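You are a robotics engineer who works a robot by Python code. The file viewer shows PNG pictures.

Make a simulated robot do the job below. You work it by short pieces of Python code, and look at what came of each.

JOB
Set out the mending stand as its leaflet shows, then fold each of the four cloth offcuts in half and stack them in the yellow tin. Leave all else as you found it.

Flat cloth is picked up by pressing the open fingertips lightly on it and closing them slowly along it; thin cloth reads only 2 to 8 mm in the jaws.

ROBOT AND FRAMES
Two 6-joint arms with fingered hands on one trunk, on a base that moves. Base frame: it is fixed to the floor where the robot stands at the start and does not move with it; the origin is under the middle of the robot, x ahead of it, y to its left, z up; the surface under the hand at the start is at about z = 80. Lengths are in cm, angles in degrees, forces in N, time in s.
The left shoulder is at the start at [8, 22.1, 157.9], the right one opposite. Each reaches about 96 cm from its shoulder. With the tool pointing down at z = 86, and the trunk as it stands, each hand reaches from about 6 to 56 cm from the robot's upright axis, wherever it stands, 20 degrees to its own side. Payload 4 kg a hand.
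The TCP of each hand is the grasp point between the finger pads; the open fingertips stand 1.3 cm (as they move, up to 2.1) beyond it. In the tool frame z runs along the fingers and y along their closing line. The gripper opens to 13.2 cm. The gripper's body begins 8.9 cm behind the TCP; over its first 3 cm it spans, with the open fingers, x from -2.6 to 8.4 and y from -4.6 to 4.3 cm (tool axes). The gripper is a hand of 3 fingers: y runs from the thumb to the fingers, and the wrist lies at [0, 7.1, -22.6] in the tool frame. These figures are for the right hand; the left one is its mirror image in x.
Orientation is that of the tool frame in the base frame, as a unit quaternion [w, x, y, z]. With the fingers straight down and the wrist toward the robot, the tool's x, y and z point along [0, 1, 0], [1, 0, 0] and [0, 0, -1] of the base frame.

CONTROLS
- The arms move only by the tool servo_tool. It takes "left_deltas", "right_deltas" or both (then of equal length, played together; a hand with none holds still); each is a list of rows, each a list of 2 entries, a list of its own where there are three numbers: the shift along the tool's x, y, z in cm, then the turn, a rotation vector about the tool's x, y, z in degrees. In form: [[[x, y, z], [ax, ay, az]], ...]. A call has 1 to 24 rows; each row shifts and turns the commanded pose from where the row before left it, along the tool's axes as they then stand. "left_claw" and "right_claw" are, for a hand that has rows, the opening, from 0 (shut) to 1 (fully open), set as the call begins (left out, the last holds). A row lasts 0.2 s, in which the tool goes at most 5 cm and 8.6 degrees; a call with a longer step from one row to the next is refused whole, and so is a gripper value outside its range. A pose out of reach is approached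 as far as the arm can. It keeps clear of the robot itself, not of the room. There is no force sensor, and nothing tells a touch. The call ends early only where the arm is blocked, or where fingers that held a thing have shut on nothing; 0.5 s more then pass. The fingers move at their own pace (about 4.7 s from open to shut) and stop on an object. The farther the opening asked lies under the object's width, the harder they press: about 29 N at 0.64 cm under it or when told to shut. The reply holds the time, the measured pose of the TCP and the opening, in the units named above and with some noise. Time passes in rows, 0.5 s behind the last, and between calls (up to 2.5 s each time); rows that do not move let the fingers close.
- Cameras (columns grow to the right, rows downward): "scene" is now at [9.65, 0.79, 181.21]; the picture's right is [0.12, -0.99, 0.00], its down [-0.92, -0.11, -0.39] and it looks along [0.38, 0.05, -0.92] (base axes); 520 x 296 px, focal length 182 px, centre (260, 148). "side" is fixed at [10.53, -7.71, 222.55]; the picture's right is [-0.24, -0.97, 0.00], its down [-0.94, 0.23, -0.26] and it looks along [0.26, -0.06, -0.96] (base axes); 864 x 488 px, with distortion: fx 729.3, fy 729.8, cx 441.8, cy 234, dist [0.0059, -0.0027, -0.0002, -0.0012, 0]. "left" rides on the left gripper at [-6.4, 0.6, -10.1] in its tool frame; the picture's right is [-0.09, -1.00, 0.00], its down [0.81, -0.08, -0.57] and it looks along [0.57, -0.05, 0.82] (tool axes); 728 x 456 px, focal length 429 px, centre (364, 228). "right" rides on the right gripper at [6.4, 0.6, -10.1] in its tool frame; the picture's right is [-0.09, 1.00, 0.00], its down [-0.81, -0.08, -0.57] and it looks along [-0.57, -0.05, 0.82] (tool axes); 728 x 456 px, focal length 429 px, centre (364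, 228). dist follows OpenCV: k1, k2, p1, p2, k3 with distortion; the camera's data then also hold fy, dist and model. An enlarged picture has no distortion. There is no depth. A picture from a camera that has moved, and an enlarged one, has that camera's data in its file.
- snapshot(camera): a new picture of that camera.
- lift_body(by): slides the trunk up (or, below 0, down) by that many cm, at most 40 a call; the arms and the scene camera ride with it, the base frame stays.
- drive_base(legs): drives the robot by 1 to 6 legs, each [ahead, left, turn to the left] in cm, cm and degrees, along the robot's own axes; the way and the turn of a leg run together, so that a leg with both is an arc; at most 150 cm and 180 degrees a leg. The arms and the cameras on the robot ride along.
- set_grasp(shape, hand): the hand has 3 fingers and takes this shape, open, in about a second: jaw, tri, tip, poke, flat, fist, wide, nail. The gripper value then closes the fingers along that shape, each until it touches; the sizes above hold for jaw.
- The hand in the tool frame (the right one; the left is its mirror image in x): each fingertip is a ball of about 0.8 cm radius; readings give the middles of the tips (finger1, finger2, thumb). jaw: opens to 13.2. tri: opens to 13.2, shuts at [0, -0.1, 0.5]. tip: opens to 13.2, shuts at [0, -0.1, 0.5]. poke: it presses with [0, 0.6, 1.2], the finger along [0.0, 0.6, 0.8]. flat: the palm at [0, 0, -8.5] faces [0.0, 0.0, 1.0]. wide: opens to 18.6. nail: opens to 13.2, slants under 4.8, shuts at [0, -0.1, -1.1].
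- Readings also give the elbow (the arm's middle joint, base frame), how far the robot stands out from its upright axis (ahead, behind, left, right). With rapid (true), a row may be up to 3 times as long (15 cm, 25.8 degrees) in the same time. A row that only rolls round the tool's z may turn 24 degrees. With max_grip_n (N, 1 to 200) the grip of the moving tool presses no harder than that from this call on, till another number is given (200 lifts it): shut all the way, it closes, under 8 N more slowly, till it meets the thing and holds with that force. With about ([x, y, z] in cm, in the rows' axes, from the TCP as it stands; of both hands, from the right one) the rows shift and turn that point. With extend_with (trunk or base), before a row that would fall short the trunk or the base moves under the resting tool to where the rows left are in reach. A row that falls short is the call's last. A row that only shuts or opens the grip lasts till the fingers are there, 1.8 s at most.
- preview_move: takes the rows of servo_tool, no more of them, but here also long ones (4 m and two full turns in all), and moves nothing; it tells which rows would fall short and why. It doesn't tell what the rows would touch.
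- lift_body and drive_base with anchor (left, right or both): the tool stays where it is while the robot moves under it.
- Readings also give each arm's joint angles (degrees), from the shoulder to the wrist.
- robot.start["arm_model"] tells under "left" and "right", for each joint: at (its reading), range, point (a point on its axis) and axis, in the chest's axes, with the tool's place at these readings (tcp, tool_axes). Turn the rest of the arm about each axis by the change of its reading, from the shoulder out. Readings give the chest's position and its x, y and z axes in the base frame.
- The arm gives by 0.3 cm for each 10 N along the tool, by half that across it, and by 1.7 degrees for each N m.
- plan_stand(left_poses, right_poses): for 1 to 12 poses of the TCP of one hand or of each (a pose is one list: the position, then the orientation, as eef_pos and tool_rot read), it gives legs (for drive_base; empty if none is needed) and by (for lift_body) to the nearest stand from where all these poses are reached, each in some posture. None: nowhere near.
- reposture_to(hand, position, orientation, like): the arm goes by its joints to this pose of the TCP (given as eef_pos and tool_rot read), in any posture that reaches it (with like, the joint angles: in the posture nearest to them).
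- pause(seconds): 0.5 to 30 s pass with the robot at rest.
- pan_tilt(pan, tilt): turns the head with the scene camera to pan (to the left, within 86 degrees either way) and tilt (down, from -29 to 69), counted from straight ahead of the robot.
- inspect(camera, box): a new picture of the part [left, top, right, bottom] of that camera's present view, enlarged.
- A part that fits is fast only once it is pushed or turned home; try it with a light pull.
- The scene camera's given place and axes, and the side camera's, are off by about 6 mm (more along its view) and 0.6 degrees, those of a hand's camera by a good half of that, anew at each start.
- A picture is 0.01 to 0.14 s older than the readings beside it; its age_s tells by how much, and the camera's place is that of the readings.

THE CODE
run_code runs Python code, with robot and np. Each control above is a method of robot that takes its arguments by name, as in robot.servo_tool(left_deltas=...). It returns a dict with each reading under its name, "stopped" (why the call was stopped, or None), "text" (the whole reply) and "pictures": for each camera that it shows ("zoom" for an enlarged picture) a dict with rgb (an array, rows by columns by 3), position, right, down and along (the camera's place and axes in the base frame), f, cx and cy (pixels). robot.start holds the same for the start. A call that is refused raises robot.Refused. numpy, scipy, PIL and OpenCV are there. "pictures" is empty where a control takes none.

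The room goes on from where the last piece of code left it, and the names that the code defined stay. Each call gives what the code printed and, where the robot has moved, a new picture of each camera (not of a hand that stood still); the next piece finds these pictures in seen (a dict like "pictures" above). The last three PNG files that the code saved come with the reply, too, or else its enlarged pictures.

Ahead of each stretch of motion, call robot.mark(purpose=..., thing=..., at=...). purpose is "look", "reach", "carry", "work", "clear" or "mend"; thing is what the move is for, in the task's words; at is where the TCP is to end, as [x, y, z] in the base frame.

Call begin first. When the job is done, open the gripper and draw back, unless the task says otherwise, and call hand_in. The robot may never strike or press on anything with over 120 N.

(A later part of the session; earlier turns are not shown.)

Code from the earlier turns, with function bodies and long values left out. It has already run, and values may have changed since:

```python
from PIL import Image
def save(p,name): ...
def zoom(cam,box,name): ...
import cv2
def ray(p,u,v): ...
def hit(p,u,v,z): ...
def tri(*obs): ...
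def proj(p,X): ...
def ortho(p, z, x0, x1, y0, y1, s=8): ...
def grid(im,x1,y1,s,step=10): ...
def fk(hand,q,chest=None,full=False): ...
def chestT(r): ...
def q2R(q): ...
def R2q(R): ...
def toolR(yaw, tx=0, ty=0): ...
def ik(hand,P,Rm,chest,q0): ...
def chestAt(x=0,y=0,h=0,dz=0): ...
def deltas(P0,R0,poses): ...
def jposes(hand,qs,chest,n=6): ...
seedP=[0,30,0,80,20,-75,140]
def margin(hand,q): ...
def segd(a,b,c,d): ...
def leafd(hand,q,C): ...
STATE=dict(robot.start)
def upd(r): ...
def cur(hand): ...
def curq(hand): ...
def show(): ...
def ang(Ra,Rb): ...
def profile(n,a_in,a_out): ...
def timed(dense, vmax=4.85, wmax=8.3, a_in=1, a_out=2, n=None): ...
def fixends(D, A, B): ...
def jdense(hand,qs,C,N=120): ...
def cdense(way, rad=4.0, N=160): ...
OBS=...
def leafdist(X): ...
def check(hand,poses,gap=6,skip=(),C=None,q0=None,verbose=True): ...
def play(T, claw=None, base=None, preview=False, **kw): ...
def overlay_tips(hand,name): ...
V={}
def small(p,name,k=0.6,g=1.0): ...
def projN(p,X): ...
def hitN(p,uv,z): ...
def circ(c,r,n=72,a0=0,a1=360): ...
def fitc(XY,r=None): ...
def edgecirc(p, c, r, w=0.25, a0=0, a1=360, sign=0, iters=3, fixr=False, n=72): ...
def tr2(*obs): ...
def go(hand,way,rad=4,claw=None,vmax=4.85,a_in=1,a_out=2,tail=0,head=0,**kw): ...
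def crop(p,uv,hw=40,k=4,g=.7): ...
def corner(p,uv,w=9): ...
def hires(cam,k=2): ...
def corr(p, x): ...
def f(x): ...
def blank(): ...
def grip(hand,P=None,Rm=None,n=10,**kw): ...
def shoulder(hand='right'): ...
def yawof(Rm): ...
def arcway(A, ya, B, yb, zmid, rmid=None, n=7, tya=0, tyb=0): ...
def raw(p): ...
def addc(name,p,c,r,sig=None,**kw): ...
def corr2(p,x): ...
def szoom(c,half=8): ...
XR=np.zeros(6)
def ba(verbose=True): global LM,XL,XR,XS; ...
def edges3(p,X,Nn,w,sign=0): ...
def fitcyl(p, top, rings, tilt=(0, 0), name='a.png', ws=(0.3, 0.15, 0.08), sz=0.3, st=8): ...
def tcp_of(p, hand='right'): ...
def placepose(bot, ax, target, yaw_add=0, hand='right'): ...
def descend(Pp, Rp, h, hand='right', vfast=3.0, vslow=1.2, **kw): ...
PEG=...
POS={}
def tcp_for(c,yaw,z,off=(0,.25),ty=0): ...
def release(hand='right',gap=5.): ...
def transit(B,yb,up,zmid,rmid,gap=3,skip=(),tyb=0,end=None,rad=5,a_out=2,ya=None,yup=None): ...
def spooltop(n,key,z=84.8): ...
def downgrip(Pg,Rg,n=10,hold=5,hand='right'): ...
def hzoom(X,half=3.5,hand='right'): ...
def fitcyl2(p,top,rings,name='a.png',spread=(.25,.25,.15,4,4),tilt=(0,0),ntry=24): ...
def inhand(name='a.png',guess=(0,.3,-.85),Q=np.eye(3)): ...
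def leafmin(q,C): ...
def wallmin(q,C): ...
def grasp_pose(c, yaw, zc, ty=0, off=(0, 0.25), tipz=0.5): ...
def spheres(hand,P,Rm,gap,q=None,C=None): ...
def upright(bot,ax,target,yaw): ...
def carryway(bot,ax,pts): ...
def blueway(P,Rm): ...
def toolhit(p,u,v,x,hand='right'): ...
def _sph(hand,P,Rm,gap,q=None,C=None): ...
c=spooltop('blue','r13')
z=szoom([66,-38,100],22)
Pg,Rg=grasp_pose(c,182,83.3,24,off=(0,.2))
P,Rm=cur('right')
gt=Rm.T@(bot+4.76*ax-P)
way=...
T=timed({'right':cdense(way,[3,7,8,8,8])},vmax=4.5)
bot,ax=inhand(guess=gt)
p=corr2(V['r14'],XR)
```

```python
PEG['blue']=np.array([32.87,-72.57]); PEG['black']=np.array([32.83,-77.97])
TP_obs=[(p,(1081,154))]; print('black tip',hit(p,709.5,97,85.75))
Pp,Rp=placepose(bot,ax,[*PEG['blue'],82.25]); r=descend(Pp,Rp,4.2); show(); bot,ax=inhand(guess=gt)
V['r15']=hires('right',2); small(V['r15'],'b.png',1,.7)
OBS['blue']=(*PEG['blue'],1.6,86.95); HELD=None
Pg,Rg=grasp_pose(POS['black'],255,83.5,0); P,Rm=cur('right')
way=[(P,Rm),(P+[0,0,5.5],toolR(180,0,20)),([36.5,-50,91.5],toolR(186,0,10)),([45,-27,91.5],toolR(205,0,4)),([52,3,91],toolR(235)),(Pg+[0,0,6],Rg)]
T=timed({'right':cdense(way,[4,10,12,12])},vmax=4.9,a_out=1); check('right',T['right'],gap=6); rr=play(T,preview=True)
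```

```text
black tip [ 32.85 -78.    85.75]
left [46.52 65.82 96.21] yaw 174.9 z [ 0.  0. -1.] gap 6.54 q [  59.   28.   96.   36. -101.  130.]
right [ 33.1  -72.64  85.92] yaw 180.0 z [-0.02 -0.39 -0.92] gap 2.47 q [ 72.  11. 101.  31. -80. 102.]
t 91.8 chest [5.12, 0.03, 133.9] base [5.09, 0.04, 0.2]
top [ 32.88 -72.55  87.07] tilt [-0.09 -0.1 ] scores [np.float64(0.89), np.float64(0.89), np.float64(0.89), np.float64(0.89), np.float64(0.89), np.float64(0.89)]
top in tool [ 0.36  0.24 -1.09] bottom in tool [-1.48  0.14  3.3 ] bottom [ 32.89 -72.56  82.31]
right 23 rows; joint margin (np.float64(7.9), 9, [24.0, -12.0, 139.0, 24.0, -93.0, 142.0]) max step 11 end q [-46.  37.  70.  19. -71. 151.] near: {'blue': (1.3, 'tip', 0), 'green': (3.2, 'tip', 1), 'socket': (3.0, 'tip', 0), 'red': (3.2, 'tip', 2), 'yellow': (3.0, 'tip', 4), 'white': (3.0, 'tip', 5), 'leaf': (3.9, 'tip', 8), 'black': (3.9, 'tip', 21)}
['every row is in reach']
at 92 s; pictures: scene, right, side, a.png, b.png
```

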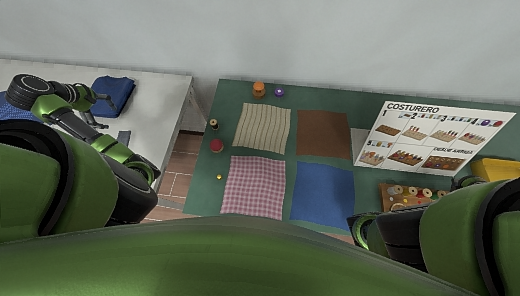

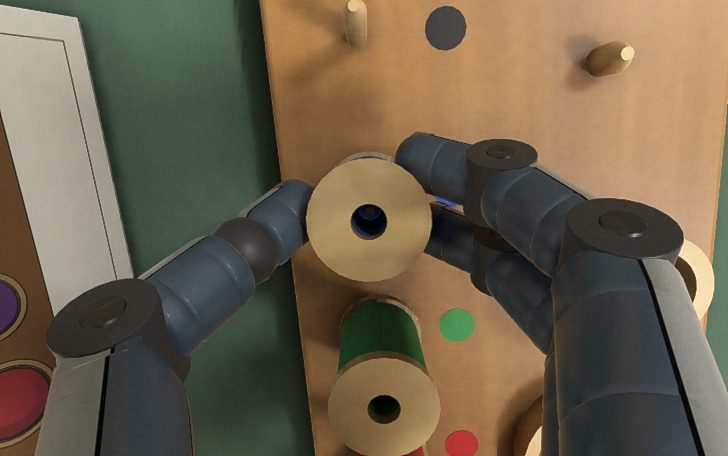

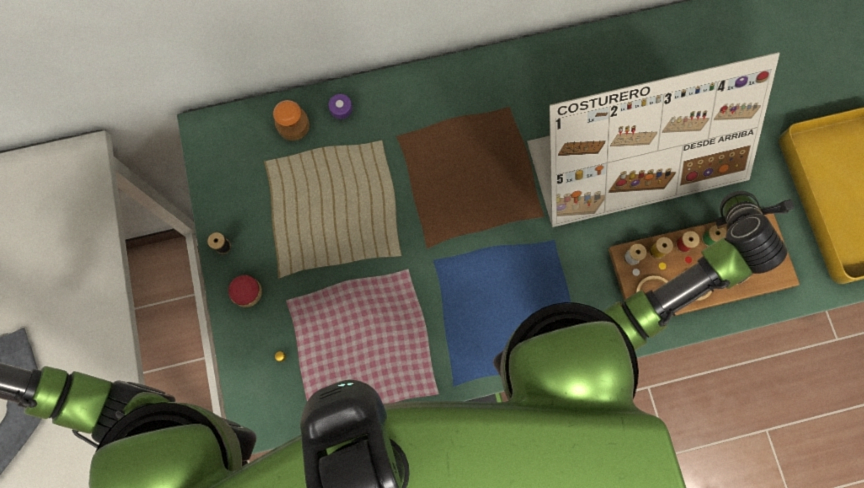

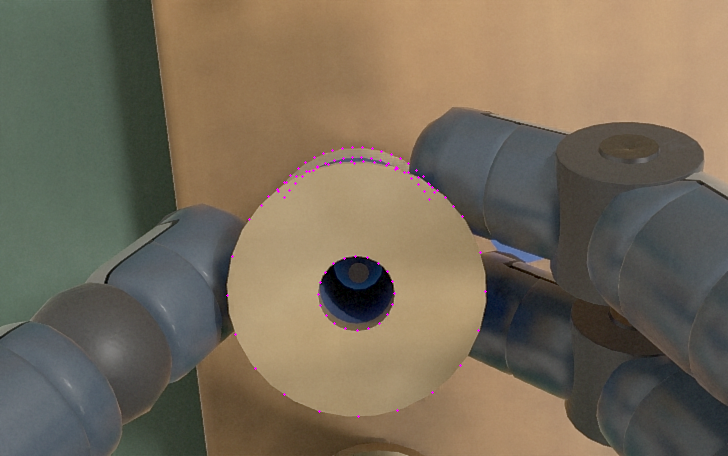

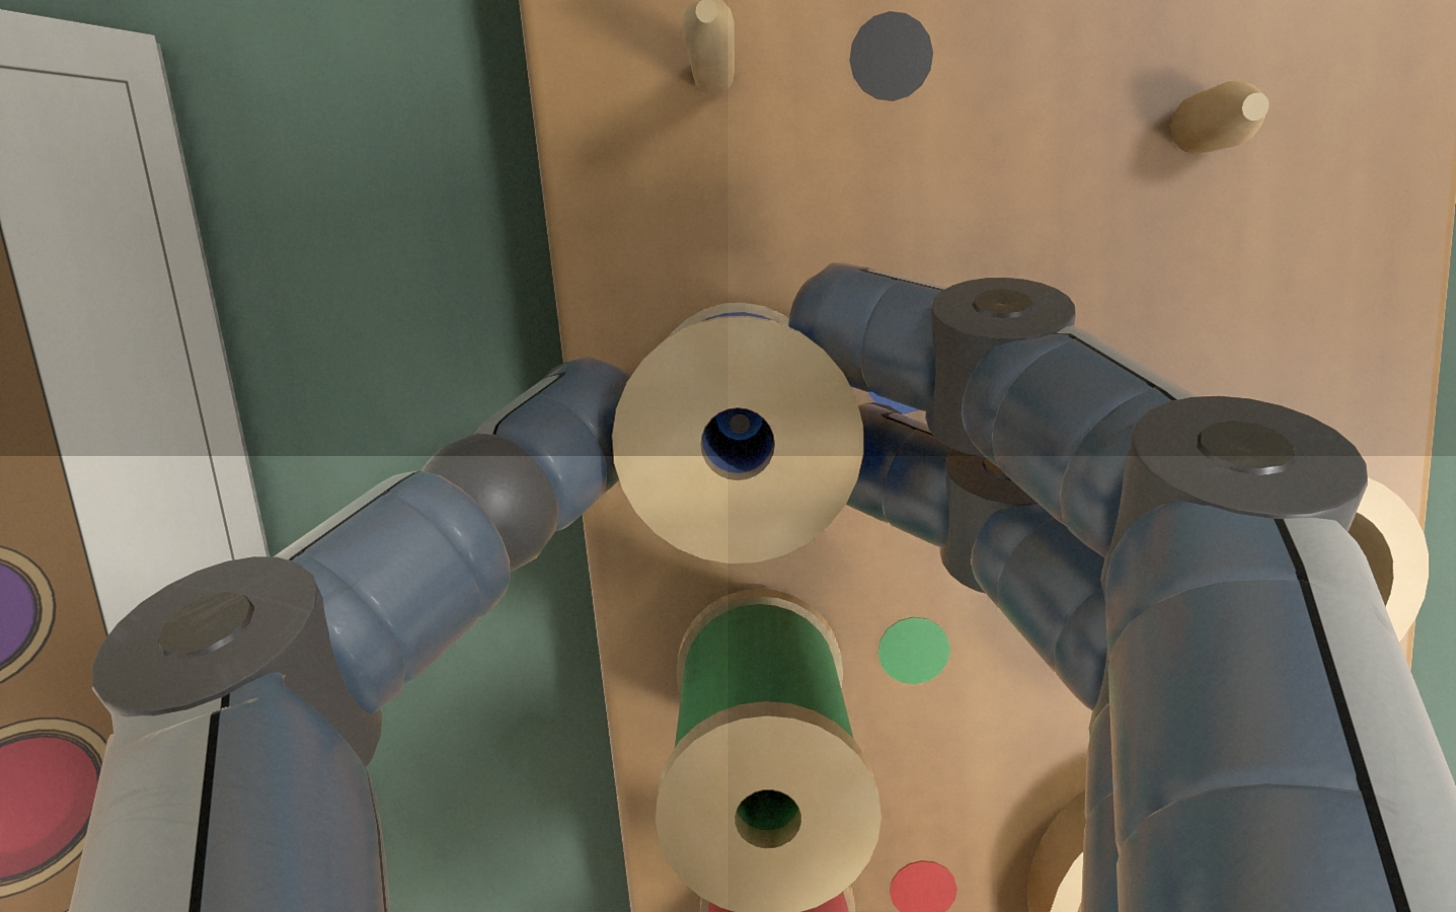

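```python
TPEG,e=tr2((corr(V['r14'],XR),(1081,154)),(corr(V['r15'],XR),(1255.5,106.5))); print('thimble peg tip',TPEG,e)
robot.mark(purpose='clear',thing='blue spool',at=(cur('right')[0]+[0,0,5]).tolist())
r=release(gap=4.8); P,Rm=cur('right'); way[0]=(P,Rm); way[1]=(P+[0,0,5.5],toolR(180,0,20))
T=timed({'right':cdense(way,[4,10,12,12])},vmax=4.9,a_out=1)
robot.mark(purpose='reach',thing='black spool',at=Pg.tolist())
r=play(T,claw={'right':7/13.2}); show(); c=spooltop('black','r16')
if np.linalg.norm(c-POS['black'])<.4 and not r['stopped']:
    Pg,Rg=grasp_pose(c,255,83.5,0); r=downgrip(Pg,Rg)
    P,Rm=cur('right'); bot,ax=inhand(guess=Rm.T@(c-P)); gt=Rm.T@(bot+4.76*ax-P); V['r17']=hires('right',2)
    del OBS['black']; HELD=(Rm.T@(bot+1.2*ax-P),1.8)
    way=carryway(bot,ax,[(*bot[:2],85.5,255),(51,3,87,235),(44.5,-27,88.5,205),(36,-52,89.5,185),(*PEG['black'],88.8,178)])
    T=timed({'right':cdense(way,[4,12,12,10])},vmax=4.95,a_in=1,a_out=1); check('right',T['right'],gap=3); rr=play(T,preview=True)
```

```text
thimble peg tip [ 24.68 -76.43  83.8 ] [0.01, 0.01]
left [46.53 65.92 96.13] yaw 174.9 z [ 0. -0. -1.] gap 6.54 q [  59.   28.   96.   36. -102.  130.]
right [55.51 27.86 90.11] yaw 255.1 z [ 0.  0. -1.] gap 6.84 q [-47.  36.  72.  19. -72. 152.]
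t 98.4 chest [5.23, 0.34, 133.9] base [5.09, 0.04, 0.2]
black hole [55.31 27.56 84.8 ] 0.465 1.0 rim [55.36 27.54 84.8 ] 1.633 0.93 side said [55.23 27.5  84.8 ]
left [46.53 65.91 96.15] yaw 174.9 z [ 0. -0. -1.] gap 6.54 q [  59.   28.   96.   36. -102.  130.]
right [55.4  27.66 84.06] yaw 255.1 z [ 0.  0. -1.] gap 2.47 q [-47.  34.  65.  20. -64. 148.]
t 101.3 chest [5.22, 0.32, 133.9] base [5.09, 0.04, 0.2]
[[1.21, 1.74, 0.59], [-1.23, 1.88, 0.57], [-0.01, -2.06, 0.35]]
top [55.28 27.56 84.98] tilt [ 2.89 -0.61] scores [np.float64(0.97), np.float64(0.97), np.float64(0.97), np.float64(0.97), np.float64(0.97), np.float64(0.97)]
top in tool [-0.09  0.13 -0.92] bottom in tool [-0.11 -0.11  3.84] bottom [55.33 27.8  80.22]
right 24 rows; joint margin (np.float64(6.3), 18, [64.0, 9.0, 120.0, 36.0, -109.0, 130.0]) max step 11 end q [ 76.  35.  78.  36. -99. 117.] near: {'table': (2.1, 'held', 0), 'yellow': (2.0, 'held', 18), 'white': (2.4, 'held', 17), 'red': (1.8, 'held', 19), 'green': (1.6, 'held', 20), 'blue': (1.5, 'held', 21)}
['every row is in reach']
at 101 s; pictures: scene, right, side, a.png
```

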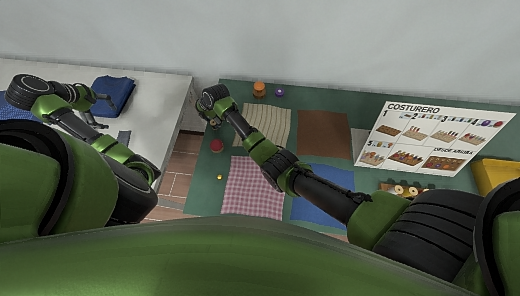

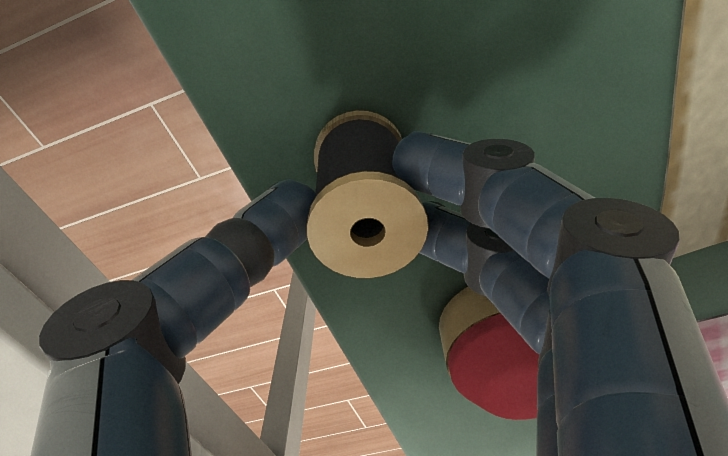

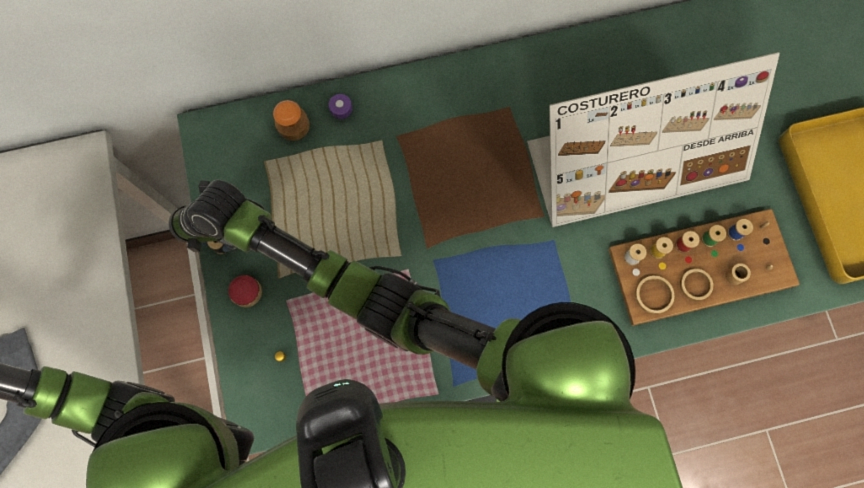

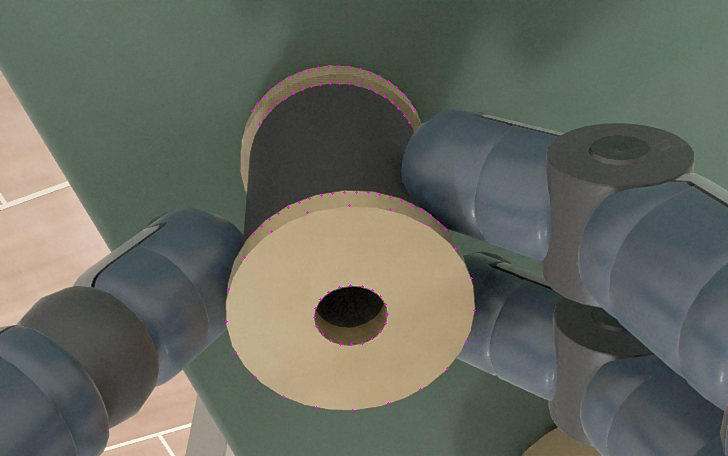

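```python
robot.mark(purpose='carry',thing='black spool',at=upright(bot,ax,[*PEG['black'],82.2],178)[0].tolist())
r=play(T); show(); bot,ax=inhand(guess=gt); P,Rm=cur('right'); gt=Rm.T@(bot+4.76*ax-P)
z=hzoom([31,PEG['black'][1],82.15],4); cd=edgecirc(z,[29.85,PEG['black'][1],82.15],.7); print(cd[0],cd[1],cd[3])
if cd[3]>.9 and np.linalg.norm(cd[0][:2]+[3,0]-PEG['black'])<.25 and not r['stopped'] and ax[2]>.99:
    PEG['black']=(PEG['black']+cd[0][:2]+[3.0,-.02])/2
    Pp,Rp=placepose(bot,ax,[*PEG['black'],82.25]); r=descend(Pp,Rp,4.2); show(); bot,ax=inhand('b.png',guess=gt)
```

```text
left [46.52 65.77 96.24] yaw 174.9 z [ 0.  0. -1.] gap 6.54 q [  59.   28.   96.   36. -101.  130.]
right [ 32.48 -78.1   92.96] yaw 177.9 z [-0.05 -0.01 -1.  ] gap 2.43 q [  76.   35.   80.   36. -100.  117.]
t 107.2 chest [5.12, -0.04, 133.9] base [5.09, 0.04, 0.2]
top [ 32.43 -78.03  93.87] tilt [-1.11  1.26] scores [np.float64(0.91), np.float64(0.91), np.float64(0.91), np.float64(0.91), np.float64(0.91), np.float64(0.91)]
top in tool [-0.06  0.1  -0.91] bottom in tool [-0.   -0.04  3.85] bottom [ 32.32 -78.12  89.11]
[ 29.84 -77.96  82.15] 0.6960299858623916 1.0
left [46.52 65.77 96.24] yaw 174.9 z [ 0.  0. -1.] gap 6.54 q [  59.   28.   96.   36. -101.  130.]
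right [ 32.93 -77.97  86.12] yaw 178.1 z [-0.03  0.01 -1.  ] gap 2.43 q [ 76.  33.  71.  37. -92. 111.]
t 109.1 chest [5.12, -0.04, 133.9] base [5.09, 0.04, 0.2]
top [ 32.86 -77.91  87.06] tilt [0.15 0.04] scores [np.float64(0.9), np.float64(0.9), np.float64(0.9), np.float64(0.9), np.float64(0.9), np.float64(0.9)]
top in tool [-0.07  0.1  -0.93] bottom in tool [-0.02 -0.04  3.83] bottom [ 32.85 -77.9   82.3 ]
at 109 s; pictures: scene, right, side, a.png, b.png
```

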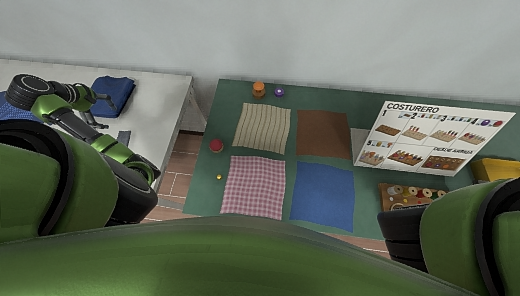

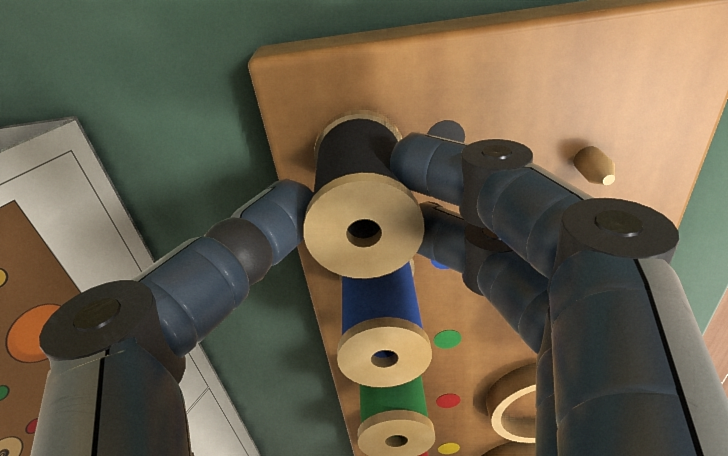

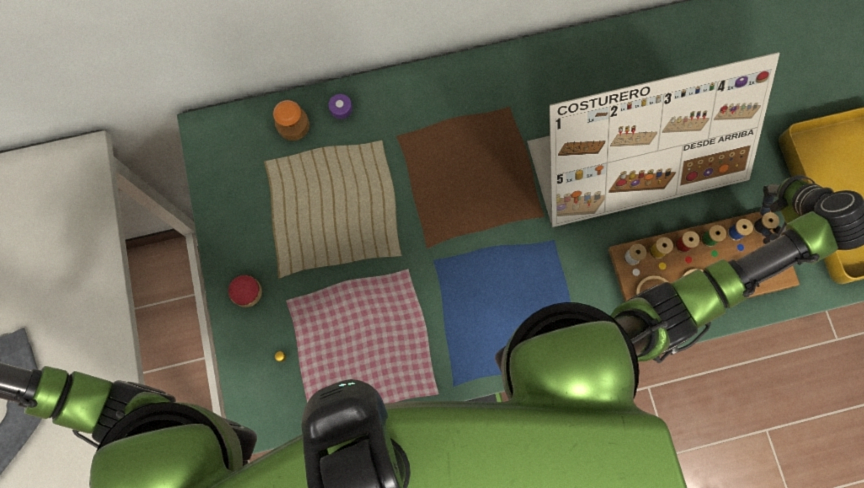

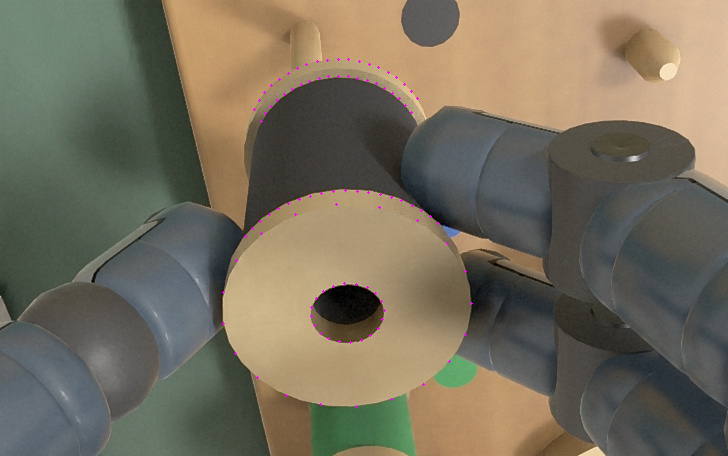

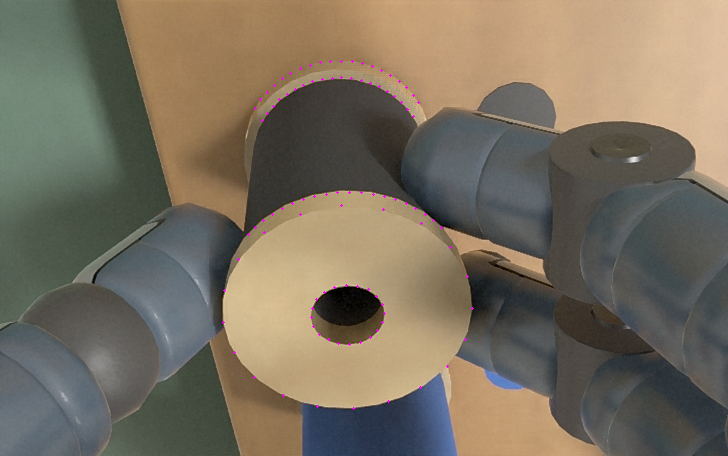

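```python
OBS['black']=(*PEG['black'],1.6,86.95); HELD=None
def drawc(p,circles,name,pad=60,g=.7,k=1):
    im=np.clip(255*(np.asarray(p['rgb'])/255.)**g,0,255).astype(np.uint8); A=[]
    for c,r in circles:
        q=projN(p,circ(c,r,48)); A.append(q)
    q=np.vstack(A); lo=np.maximum(0,q.min(0)-pad).astype(int); hi=(q.max(0)+pad).astype(int); im=cv2.resize(im[lo[1]:hi[1],lo[0]:hi[0]],None,fx=k,fy=k,interpolation=cv2.INTER_CUBIC)
    for u,v in (q-lo)*k: cv2.circle(im,(int(u),int(v)),1,(0,255,255),-1)
    if name: Image.fromarray(im).save(name)
    return im
def row(ims,name):
    h=max(i.shape[0] for i in ims); Image.fromarray(np.hstack([np.pad(i,((0,h-i.shape[0]),(0,4),(0,0))) for i in ims])).save(name)
p9=corr2(V['r9'],XR); d=p9['position']-np.array([44.5,24.7,80]); h0=np.degrees(np.arctan2(d[1],d[0]))
cb,rb,uv,g=edgecirc(p9,[44.6,24.8,80.05],2.9,w=.5,a0=h0-70,a1=h0+70); print('cushion foot',cb,rb,g)
for z in(82,82.2,82.4): print(z,edgecirc(p9,[*cb[:2],z],rb,w=.3,a0=h0-70,a1=h0+70)[:2])
sz=szoom([44.6,24.8,82]); d=sz['position']-cb; h1=np.degrees(np.arctan2(d[1],d[0])); print(edgecirc(sz,cb,rb,w=.3,a0=h1-70,a1=h1+70)[:2])
a=drawc(p9,[(cb,rb),([*cb[:2],82.2],rb),([*cb[:2],84],1.6)],None,k=2); b=drawc(sz,[(cb,rb),([*cb[:2],82.2],rb)],None,k=2)
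row([a,b],'a.png')
sz=szoom([78.5,4,83]); save(sz,'b.png'); V['s_back']=sz
zc=dict(robot.inspect(camera='scene',box=[243,74,298,106])['pictures']['zoom']); save(zc,'c.png')
```

```text
cushion foot [44.85 24.53 80.05] 2.986328837451136 1.0
82 (array([44.81, 24.6 , 82.  ]), np.float64(2.9307588890387497))
82.2 (array([45.07, 24.52, 82.2 ]), np.float64(2.9012233043031266))
82.4 (array([45.33, 24.45, 82.4 ]), np.float64(2.868245720058497))
(array([44.92, 24.54, 80.05]), np.float64(2.9935020531538603))
at 109 s; pictures: a.png, b.png, c.png
```

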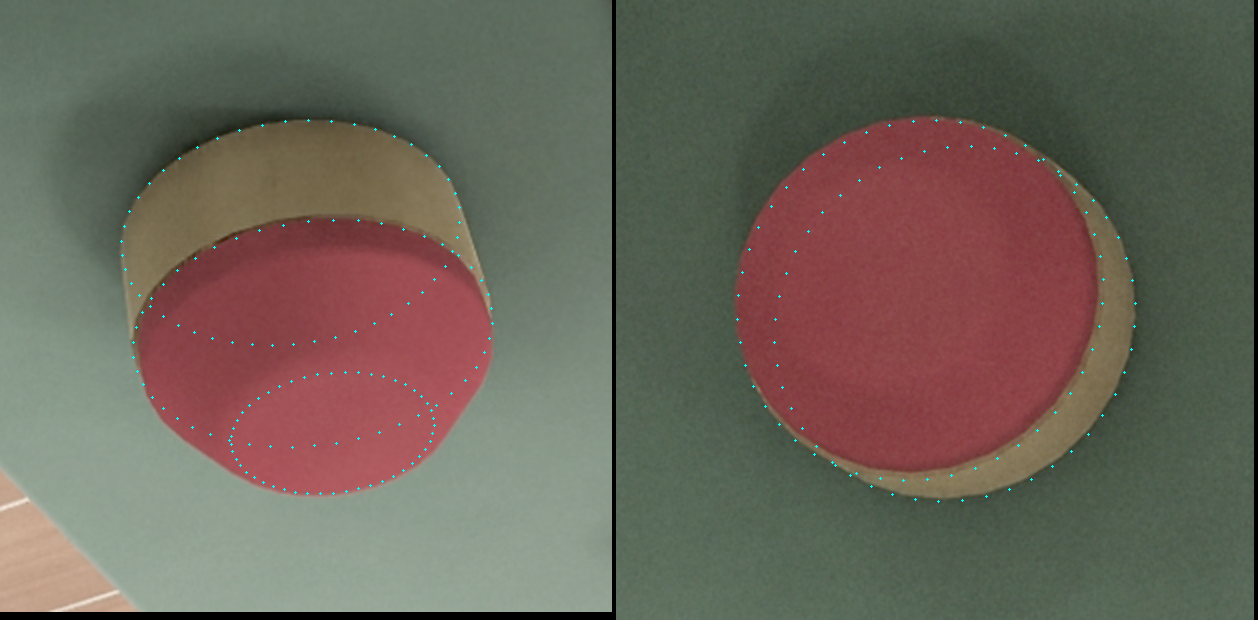

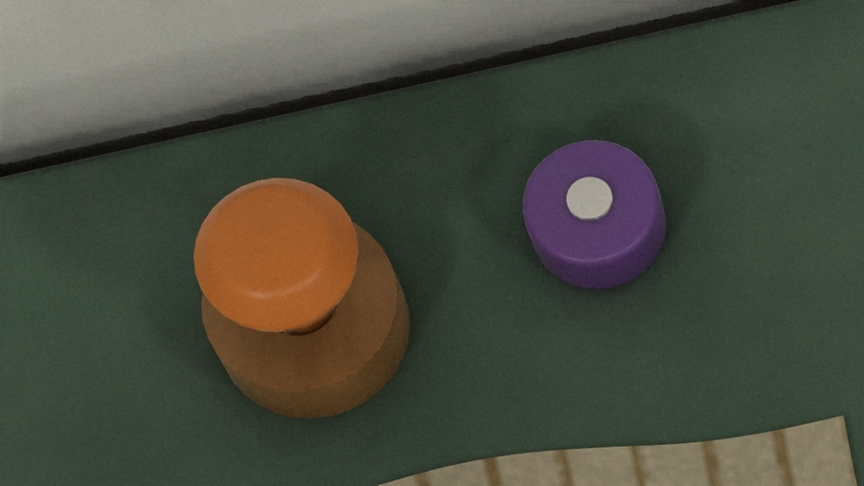

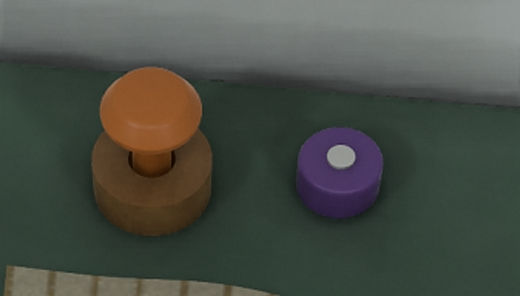

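```python
POS['cushion']=np.array([44.87,24.54,80.05])
sz=V['s_back']
def hd(p,c): d=p['position']-np.array(c); return np.degrees(np.arctan2(d[1],d[0]))
h=hd(sz,[79,-1,80]); ct,rt,uv,g=edgecirc(sz,[79,-1.3,80.05],2.35,w=.6,a0=h-80,a1=h+80); print('tape foot',ct,rt,g)
for z in(82,82.2,82.4): print(z,edgecirc(sz,hit(sz,589,198,z),.75,w=.2)[:2])
h=hd(sz,[77,9,80]); ch,rh,uv,g=edgecirc(sz,[77.5,9,80.05],3.4,w=.6,a0=h-80,a1=h+80); print('holder foot',ch,rh,g)
for z in(82.8,83,83.2): print(z,edgecirc(sz,[*ch[:2],z],rh,w=.3,a0=h-80,a1=h+80)[:2])
for z in(86.5,87,87.5,88): print(z,edgecirc(sz,hit(sz,276,255,z),2.6,w=.3)[:2])
print('stem in scene',[hit(zc,u,163,83.3) for u in(132,171)],'hole',[hit(zc,u,160,83) for u in(128,175)],'holder',[hit(zc,u,160,83) for u in(92,212)])
ss=szoom([24.5,-62,82.5],14)
print('ringA',edgecirc(ss,[24.8,-52.95,83.3],3.15,w=.2,a0=-100,a1=100,sign=1)[:2]); print('ringB',edgecirc(ss,[24.7,-61.4,83.2],2.55,w=.2,sign=1)[:2])
C=chestT(STATE)
for n,xy,zs,yaws in [('ringA',(24.8,-52.95),(84.6,91),range(120,190,10)),('ringB',(24.7,-61.4),(84.4,91),range(110,190,10)),('socket',(24.7,-69.5),(89,96),range(110,190,10)),('tpeg',TPEG,(84,92),range(110,190,10))]:
    out=[]
    for yaw in yaws:
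        ms=[]
        for z in zs:
            q,e=ik('right',np.array([*xy[:2],z]),toolR(yaw),C,seedP); ms.append(round(margin('right',q) if e<.05 else -e))
        out.append('%d:%s'%(yaw,ms))
    print(n,*out)
blank()
```

```text
tape foot [79.11 -1.66 80.05] 2.3961402112202346 1.0
82 (array([79.3 , -1.64, 82.  ]), np.float64(0.8048703437429304))
82.2 (array([79.2 , -1.65, 82.2 ]), np.float64(0.8037041309196493))
82.4 (array([79.1 , -1.66, 82.4 ]), np.float64(0.8026103666476645))
holder foot [77.7   8.9  80.05] 3.3929436907743393 1.0
82.8 (array([77.59,  8.88, 82.8 ]), np.float64(3.412736836506548))
83 (array([77.48,  8.85, 83.  ]), np.float64(3.39135801450151))
83.2 (array([77.39,  8.83, 83.2 ]), np.float64(3.3981585647825296))
86.5 (array([77.63,  8.88, 86.5 ]), np.float64(2.7944807884336833))
87 (array([77.38,  8.82, 87.  ]), np.float64(2.7843537592622876))
87.5 (array([77.13,  8.76, 87.5 ]), np.float64(2.7747909662436814))
88 (array([76.88,  8.7 , 88.  ]), np.float64(2.764016974711754))
stem in scene [array([75.6 ,  9.66, 83.3 ]), array([75.85,  7.53, 83.3 ])] hole [array([76.03,  9.94, 83.  ]), array([76.33,  7.37, 83.  ])] holder [array([75.8 , 11.91, 83.  ]), array([76.57,  5.34, 83.  ])]
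ringA (array([ 24.8 , -52.92,  83.3 ]), np.float64(3.136526333855023))
ringB (array([ 24.68, -61.39,  83.2 ]), np.float64(2.660279080508891))
ringA 120:[2, 1] 130:[14, 10] 140:[18, 11] 150:[20, 12] 160:[21, 13] 170:[18, 9] 180:[12, 3]
ringB 110:[-1, -2] 120:[7, 5] 130:[17, 14] 140:[27, 22] 150:[26, 18] 160:[23, 14] 170:[17, 9] 180:[12, 4]
socket 110:[-1, -1] 120:[8, 6] 130:[18, 14] 140:[26, 18] 150:[23, 14] 160:[19, 10] 170:[14, 6] 180:[8, 1]
tpeg 110:[1, 0] 120:[12, 9] 130:[23, 19] 140:[25, 25] 150:[24, 23] 160:[23, 19] 170:[23, 14] 180:[18, 9]
at 109 s; pictures: a.png
```

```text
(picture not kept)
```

```python
POS['tape']=np.array([79.11,-1.65,80.05]); POS['mush']=np.array([77.7,8.9,80.05]); OBS['tape']=(79.1,-1.65,2.4,82.4); OBS['mush']=(77.7,8.9,3.4,88); OBS['cushion']=(44.87,24.54,3,84.1)
OBS['ringA']=(24.8,-52.93,3.7,83.3); OBS['ringB']=(24.68,-61.4,3.1,83.3)
robot.mark(purpose='clear',thing='black spool',at=(cur('right')[0]+[0,0,5]).tolist())
r=release(gap=4.8); P,Rm=cur('right')
Pg,Rg=grasp_pose(POS['cushion'],258,81.7,0,off=(0,.1))
way=[(P,Rm),(P+[0,0,5.5],toolR(178)),([35.5,-52,91.5],toolR(184,0,3)),([44,-27,91.5],toolR(207,0,3)),([47,2,90],toolR(237)),(Pg+[0,0,6],Rg)]
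T=timed({'right':cdense(way,[4,10,12,12])},vmax=4.9,a_out=1); check('right',T['right'],gap=9.5,skip=('black',))
robot.mark(purpose='reach',thing='pincushion',at=Pg.tolist())
r=play(T,claw={'right':9.5/13.2}); show()
z=hzoom([44.87,24.54,82],4.5); h=hd(z,POS['cushion']); cb,rb,uv,g=edgecirc(z,POS['cushion'],2.98,w=.25,a0=h-75,a1=h+75); print(cb,rb,g); print(edgecirc(z,[*cb[:2],82.05],2.92,w=.2,a0=h-75,a1=h+75)[:2]); drawc(z,[(cb,rb)],'a.png',pad=90);
```

```text
right 24 rows; joint margin (np.float64(7.4), 11, [21.0, -13.0, 140.0, 26.0, -95.0, 143.0]) max step 11 end q [-52.  22.  91.  17. -77. 156.] near: {'red': (3.9, 'tip', 4), 'yellow': (3.6, 'tip', 5), 'white': (3.2, 'tip', 6), 'leaf': (3.1, 'fing', 9), 'cushion': (3.0, 'tip', 22)}
left [46.52 65.9  96.16] yaw 174.9 z [ 0. -0. -1.] gap 6.54 q [  59.   28.   96.   36. -102.  130.]
right [45.   24.67 88.35] yaw 257.7 z [-0. -0. -1.] gap 9.42 q [-52.  22.  93.  16. -78. 157.]
t 116.3 chest [5.17, 0.29, 133.9] base [5.09, 0.04, 0.2]
[44.82 24.52 80.05] 3.0369159163614206 0.96
(array([44.82, 24.52, 82.05]), np.float64(3.0234448135183065))
at 116 s; pictures: scene, right, side, a.png
```

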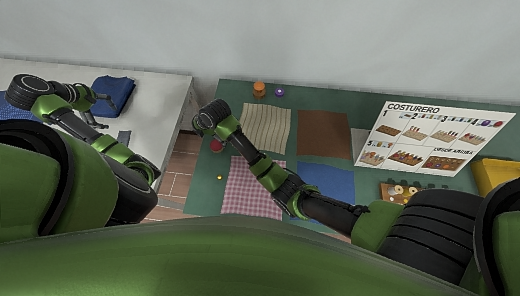

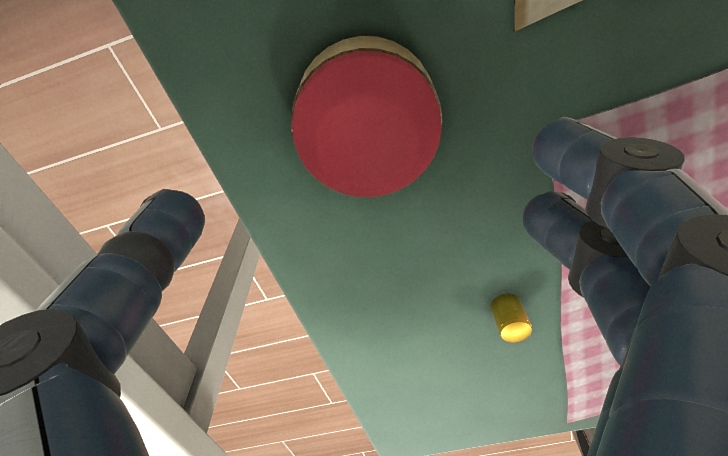

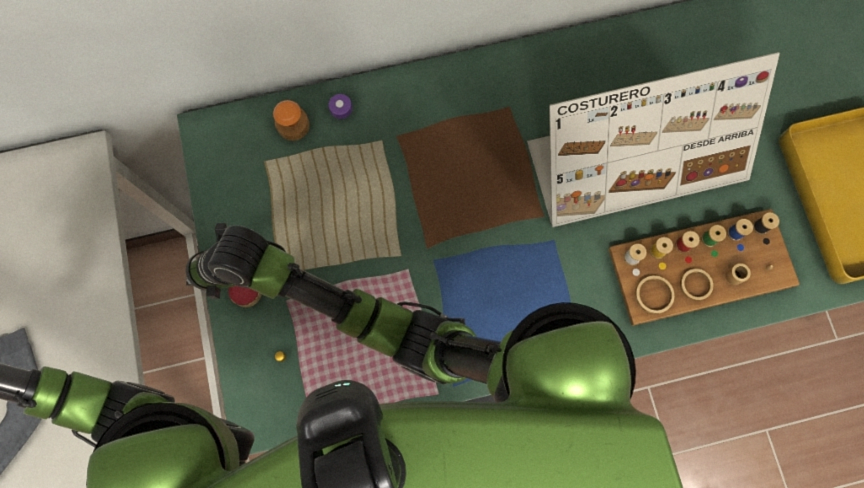

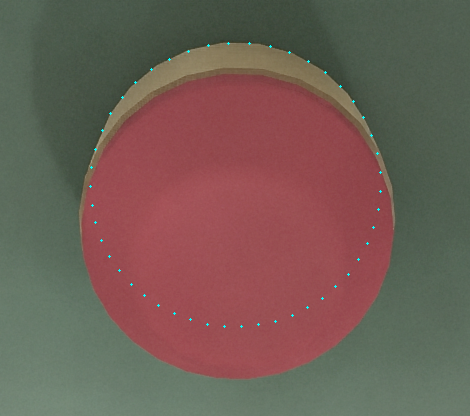

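```python
V['r18']=hires('right',2)
cc=np.array([44.85,24.52,80.05]); Pg,Rg=grasp_pose(cc,258,81.68,0,off=(0,.1)); r=downgrip(Pg,Rg,n=10)
CUSH=[(0,3.0,-50,50),(0,2.86,-50,50),(2.0,3.0,-42,42),(-.62,2.8,110,250)]
P,Rm=cur('right'); zc1=hzoom(P+Rm@[0,0,.5],4.6); h=hd(zc1,cc)
cb,rb,uv,g=edgecirc(zc1,cc,3.0,w=.2,a0=h-45,a1=h+45,fixr=True); print('foot',cb,g,'in tool',Rm.T@(cb-P))
cs=edgecirc(zc1,[*cb[:2],82.05],2.86,w=.08,a0=h-55,a1=h+55); print('red seam',cs[0],cs[1])
for z in(82.4,82.6,82.8): print(z,edgecirc(zc1,[*cb[:2],z],2.8,w=.25,a0=h+120,a1=h+240)[:2])
drawc(zc1,[(cb,3.0),([*cb[:2],82.05],3.0)],'a.png',pad=90);
```

```text
left [46.53 65.91 96.15] yaw 174.9 z [ 0. -0. -1.] gap 6.54 q [  59.   28.   96.   36. -102.  130.]
right [44.93 24.63 82.11] yaw 258.2 z [ 0.  0. -1.] gap 5.4 q [-52.  19.  86.  18. -68. 153.]
t 118.5 chest [5.18, 0.3, 133.9] base [5.09, 0.04, 0.2]
[[1.19, 3.63, 0.53], [-1.21, 3.55, 0.46], [0.01, -3.39, 0.39]]
foot [44.79 24.43 80.05] 1.0 in tool [-0.1   0.23  2.06]
red seam [44.78 24.41 82.05] 2.985594298218261
82.4 (array([45.9 , 24.19, 82.4 ]), np.float64(3.8297844335526103))
82.6 (array([44.09, 24.6 , 82.6 ]), np.float64(2.4948527962229945))
82.8 (array([44.19, 24.57, 82.8 ]), np.float64(2.4014672060390936))
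at 119 s; pictures: scene, right, side, a.png
```

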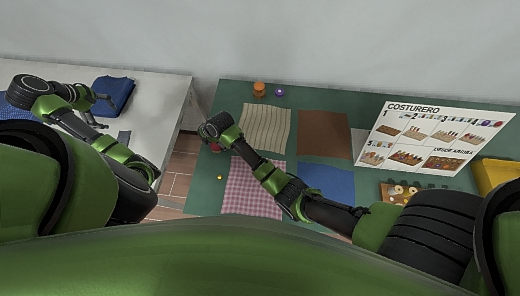

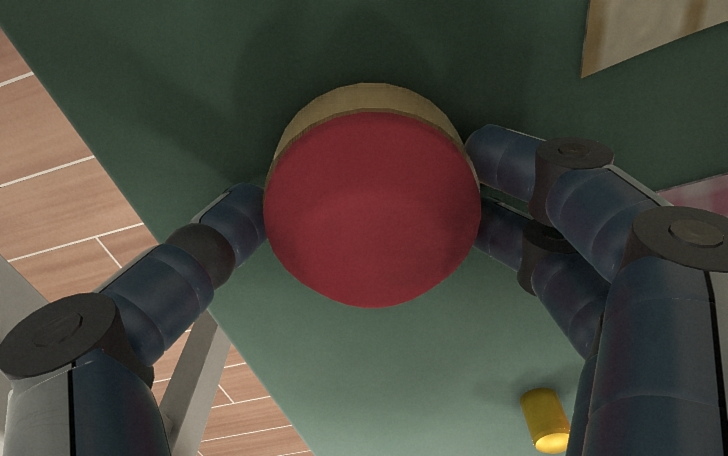

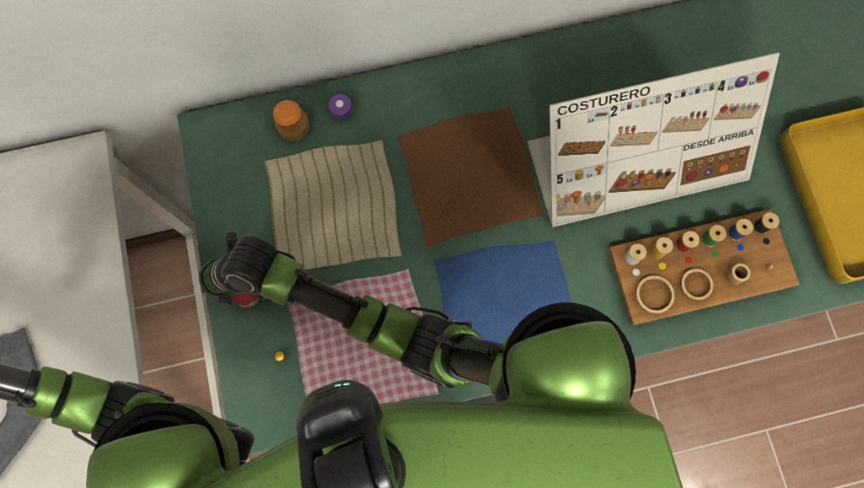

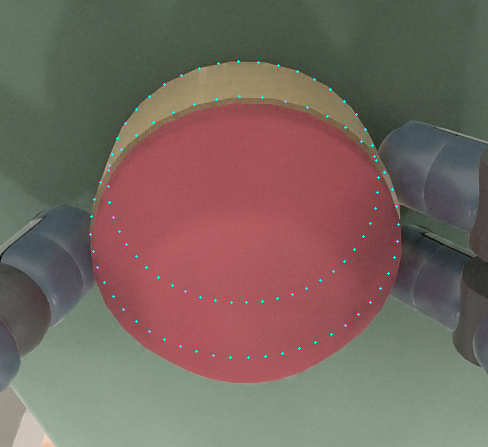

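```python
bot,ax=cb,np.array([0,0,1.]); gb=Rm.T@(bot-P); ga=Rm.T@ax; del OBS['cushion']; HELD=(gb+[0,0,-2.6],3.2)
RA=np.array([24.8,-52.93])
way=carryway(bot,ax,[(*bot[:2],84.5,258),(48,0,86,232),(45,-27,87.5,195),(35,-44,88.3,166),(*RA,87.3,142)])
T=timed({'right':cdense(way,[3,12,10,8])},vmax=4.6); check('right',T['right'],gap=5.6); rr=play(T,preview=True); blank()
```

```text
right 21 rows; joint margin (np.float64(8.6), 15, [44.0, -15.0, 138.0, 23.0, -90.0, 150.0]) max step 9 end q [ 76. -10. 133.  23. -90. 149.] near: {'table': (1.7, 'held', 0), 'leaf': (3.9, 'fing', 14), 'white': (1.2, 'held', 17), 'yellow': (2.7, 'tip', 19), 'ringA': (3.4, 'held', 20)}
['every row is in reach']
at 119 s; pictures: scene, side, a.png
```

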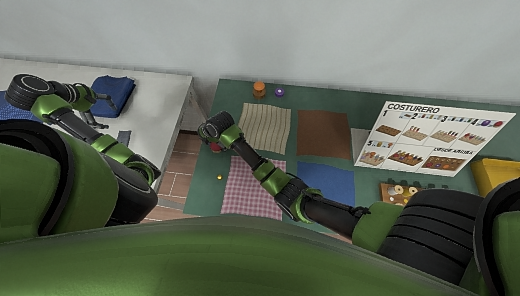

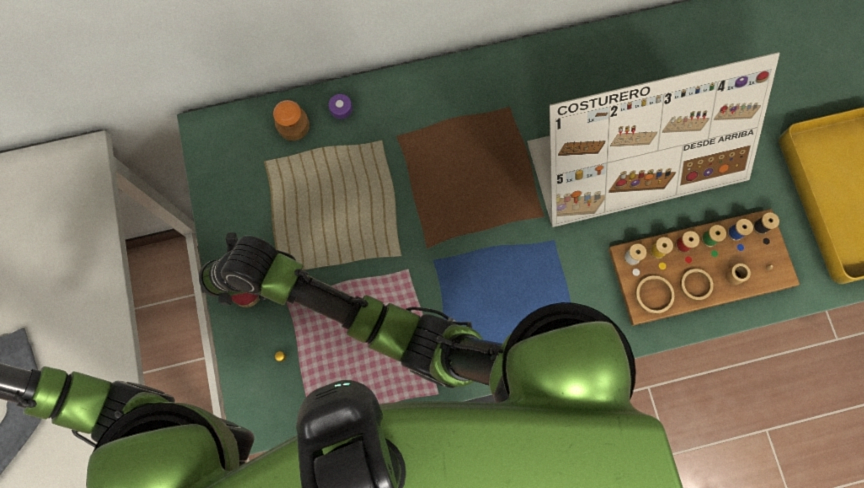

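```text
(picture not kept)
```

```python
way=carryway(bot,ax,[(*bot[:2],84.5,258),(48,0,86,232),(45,-27,88,195),(35,-44,89.4,166),(*RA,88.2,142)])
T=timed({'right':cdense(way,[3,12,10,8])},vmax=4.6); check('right',T['right'],gap=5.6)
robot.mark(purpose='carry',thing='pincushion',at=upright(bot,ax,[*RA,82.6],142)[0].tolist())
r=play(T); show()
def held_foot(gb,r,name,hgt=2.0,arc=45,half=4.6):
    P,Rm=cur('right'); z=hzoom(P+Rm@[0,0,.5],half); b=P+Rm@gb; h=hd(z,b)
    cb,rb,uv,g=edgecirc(z,b,r,w=.15,a0=h-arc,a1=h+arc,fixr=True); ct,rt,uv,g2=edgecirc(z,b+[0,0,hgt],r,w=.1,a0=h-arc-10,a1=h+arc+10,fixr=True)
    print('foot',cb,g,'in tool',Rm.T@(cb-P),'upper',ct,g2); return cb,z
cb,z=held_foot(gb,3.0,None); a=drawc(z,[(cb,3.0)],None,pad=100)
z2=hzoom([*RA,83.3],5); h=hd(z2,[*RA,83]); ci=edgecirc(z2,[*RA,83.3],3.14,w=.15,a0=h-70,a1=h+70,fixr=True,sign=1); co=edgecirc(z2,[*RA,83.3],3.62,w=.15,a0=h-75,a1=h+75,sign=-1); print('ring in',ci[0],ci[3],'out',co[0],co[1],co[3])
row([a,drawc(z2,[(ci[0],3.14)],None,pad=100)],'a.png')
```

```text
right 21 rows; joint margin (np.float64(7.5), 15, [44.0, -14.0, 140.0, 23.0, -92.0, 151.0]) max step 9 end q [ 76. -10. 134.  23. -91. 150.] near: {'table': (1.7, 'held', 0), 'white': (2.1, 'held', 17), 'yellow': (3.3, 'tip', 19)}
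left [46.53 65.88 96.17] yaw 174.9 z [ 0. -0. -1.] gap 6.54 q [  59.   28.   96.   36. -101.  130.]
right [ 24.92 -53.18  90.32] yaw 142.0 z [ 0.   -0.01 -1.  ] gap 5.36 q [ 77. -10. 135.  24. -91. 149.]
t 123.5 chest [5.09, 0.11, 133.9] base [5.09, 0.04, 0.2]
foot [ 24.73 -52.99  88.26] 1.0 in tool [-0.03  0.28  2.06] upper [ 24.79 -52.88  90.26] 0.75
ring in [ 24.83 -52.89  83.3 ] 1.0 out [ 24.84 -52.88  83.3 ] 3.661575273094654 0.93
at 123 s; pictures: scene, right, side, a.png
```

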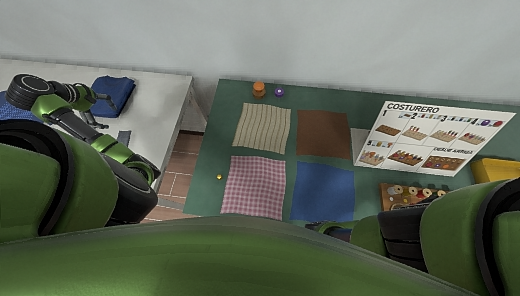

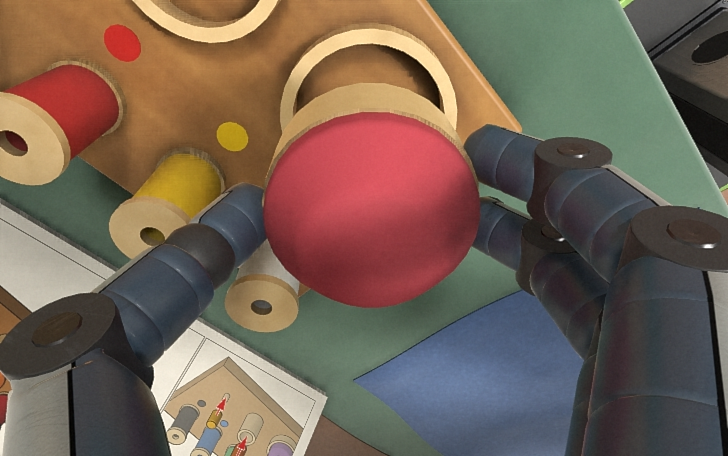

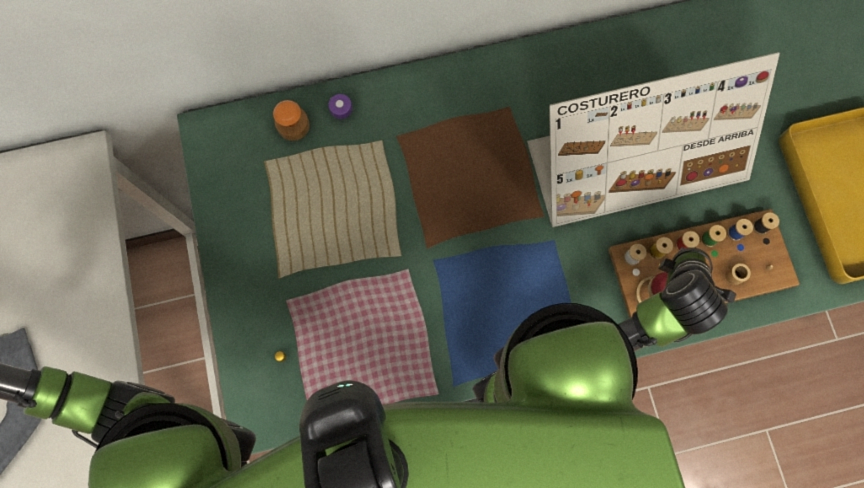

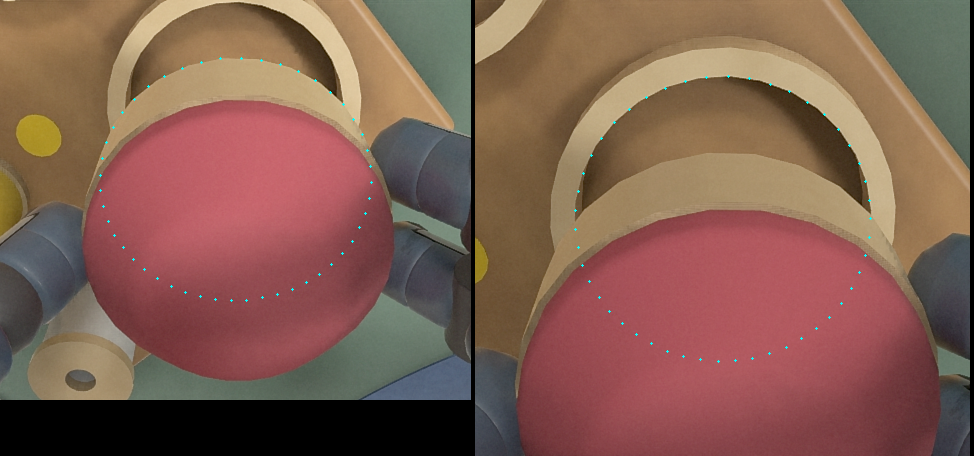

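```python
c0=np.array([44.79,24.43,80.05]); h=hd(zc1,c0)
def ringr(p,c,r0,a0,a1,w=.25):
    X=circ(c,r0,30,a0,a1); Nn=(X-c)/r0; uv=edges3(p,X,Nn,w); rr=np.linalg.norm(hitN(p,uv,c[2])[:,:2]-c[:2],axis=1); return np.median(rr),rr.std()
print([(z_,np.round(ringr(zc1,np.r_[c0[:2],z_],r_,h+125,h+235),3)) for z_,r_ in((82.4,3.1),(82.7,2.9),(83,2.65))], ringr(zc1,np.r_[c0[:2],82.05],2.86,h-50,h+50,.07))
rf=ringr(zc1,np.r_[c0[:2],82.7],2.9,h+125,h+235)[0]; rs=ringr(zc1,np.r_[c0[:2],82.05],2.86,h-50,h+50,.07)[0]
CUSH=[(0,3.0,-55,55),(0,rs,-55,55),(2.0,3.0,-45,45),(-.65,rf,125,235)]
t0,a0_=fitcyl2(zc1,np.r_[c0[:2],82.05],CUSH,'b.png',spread=(.1,.1,.03,2,2),ntry=10)
P,Rm=cur('right'); t1,a1_=fitcyl2(z,P+Rm@(gb-[0,0,2.]),CUSH,'a.png',spread=(.1,.1,.03,2,2),ntry=10); bot=t1-2*a1_; print(t0-2*a0_,bot,Rm.T@(bot-P))
```

```text
[(82.4, array([3.19, 0.07])), (82.7, array([2.99, 0.08])), (83, array([2.72, 0.06]))] (np.float64(2.8862499999999986), np.float64(0.017211398032183876))
top [44.78 24.41 82.04] tilt [ 0.68 -0.2 ] scores [np.float64(0.87), np.float64(0.87), np.float64(0.87), np.float64(0.87), np.float64(0.87), np.float64(0.87)]
top [ 24.71 -52.98  90.27] tilt [-1.47 -1.31] scores [np.float64(0.84), np.float64(0.84), np.float64(0.84), np.float64(0.84), np.float64(0.84), np.float64(0.84)]
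[44.78 24.43 80.04] [ 24.76 -53.03  88.27] [-0.03  0.24  2.04]
at 123 s; pictures: b.png, a.png
```

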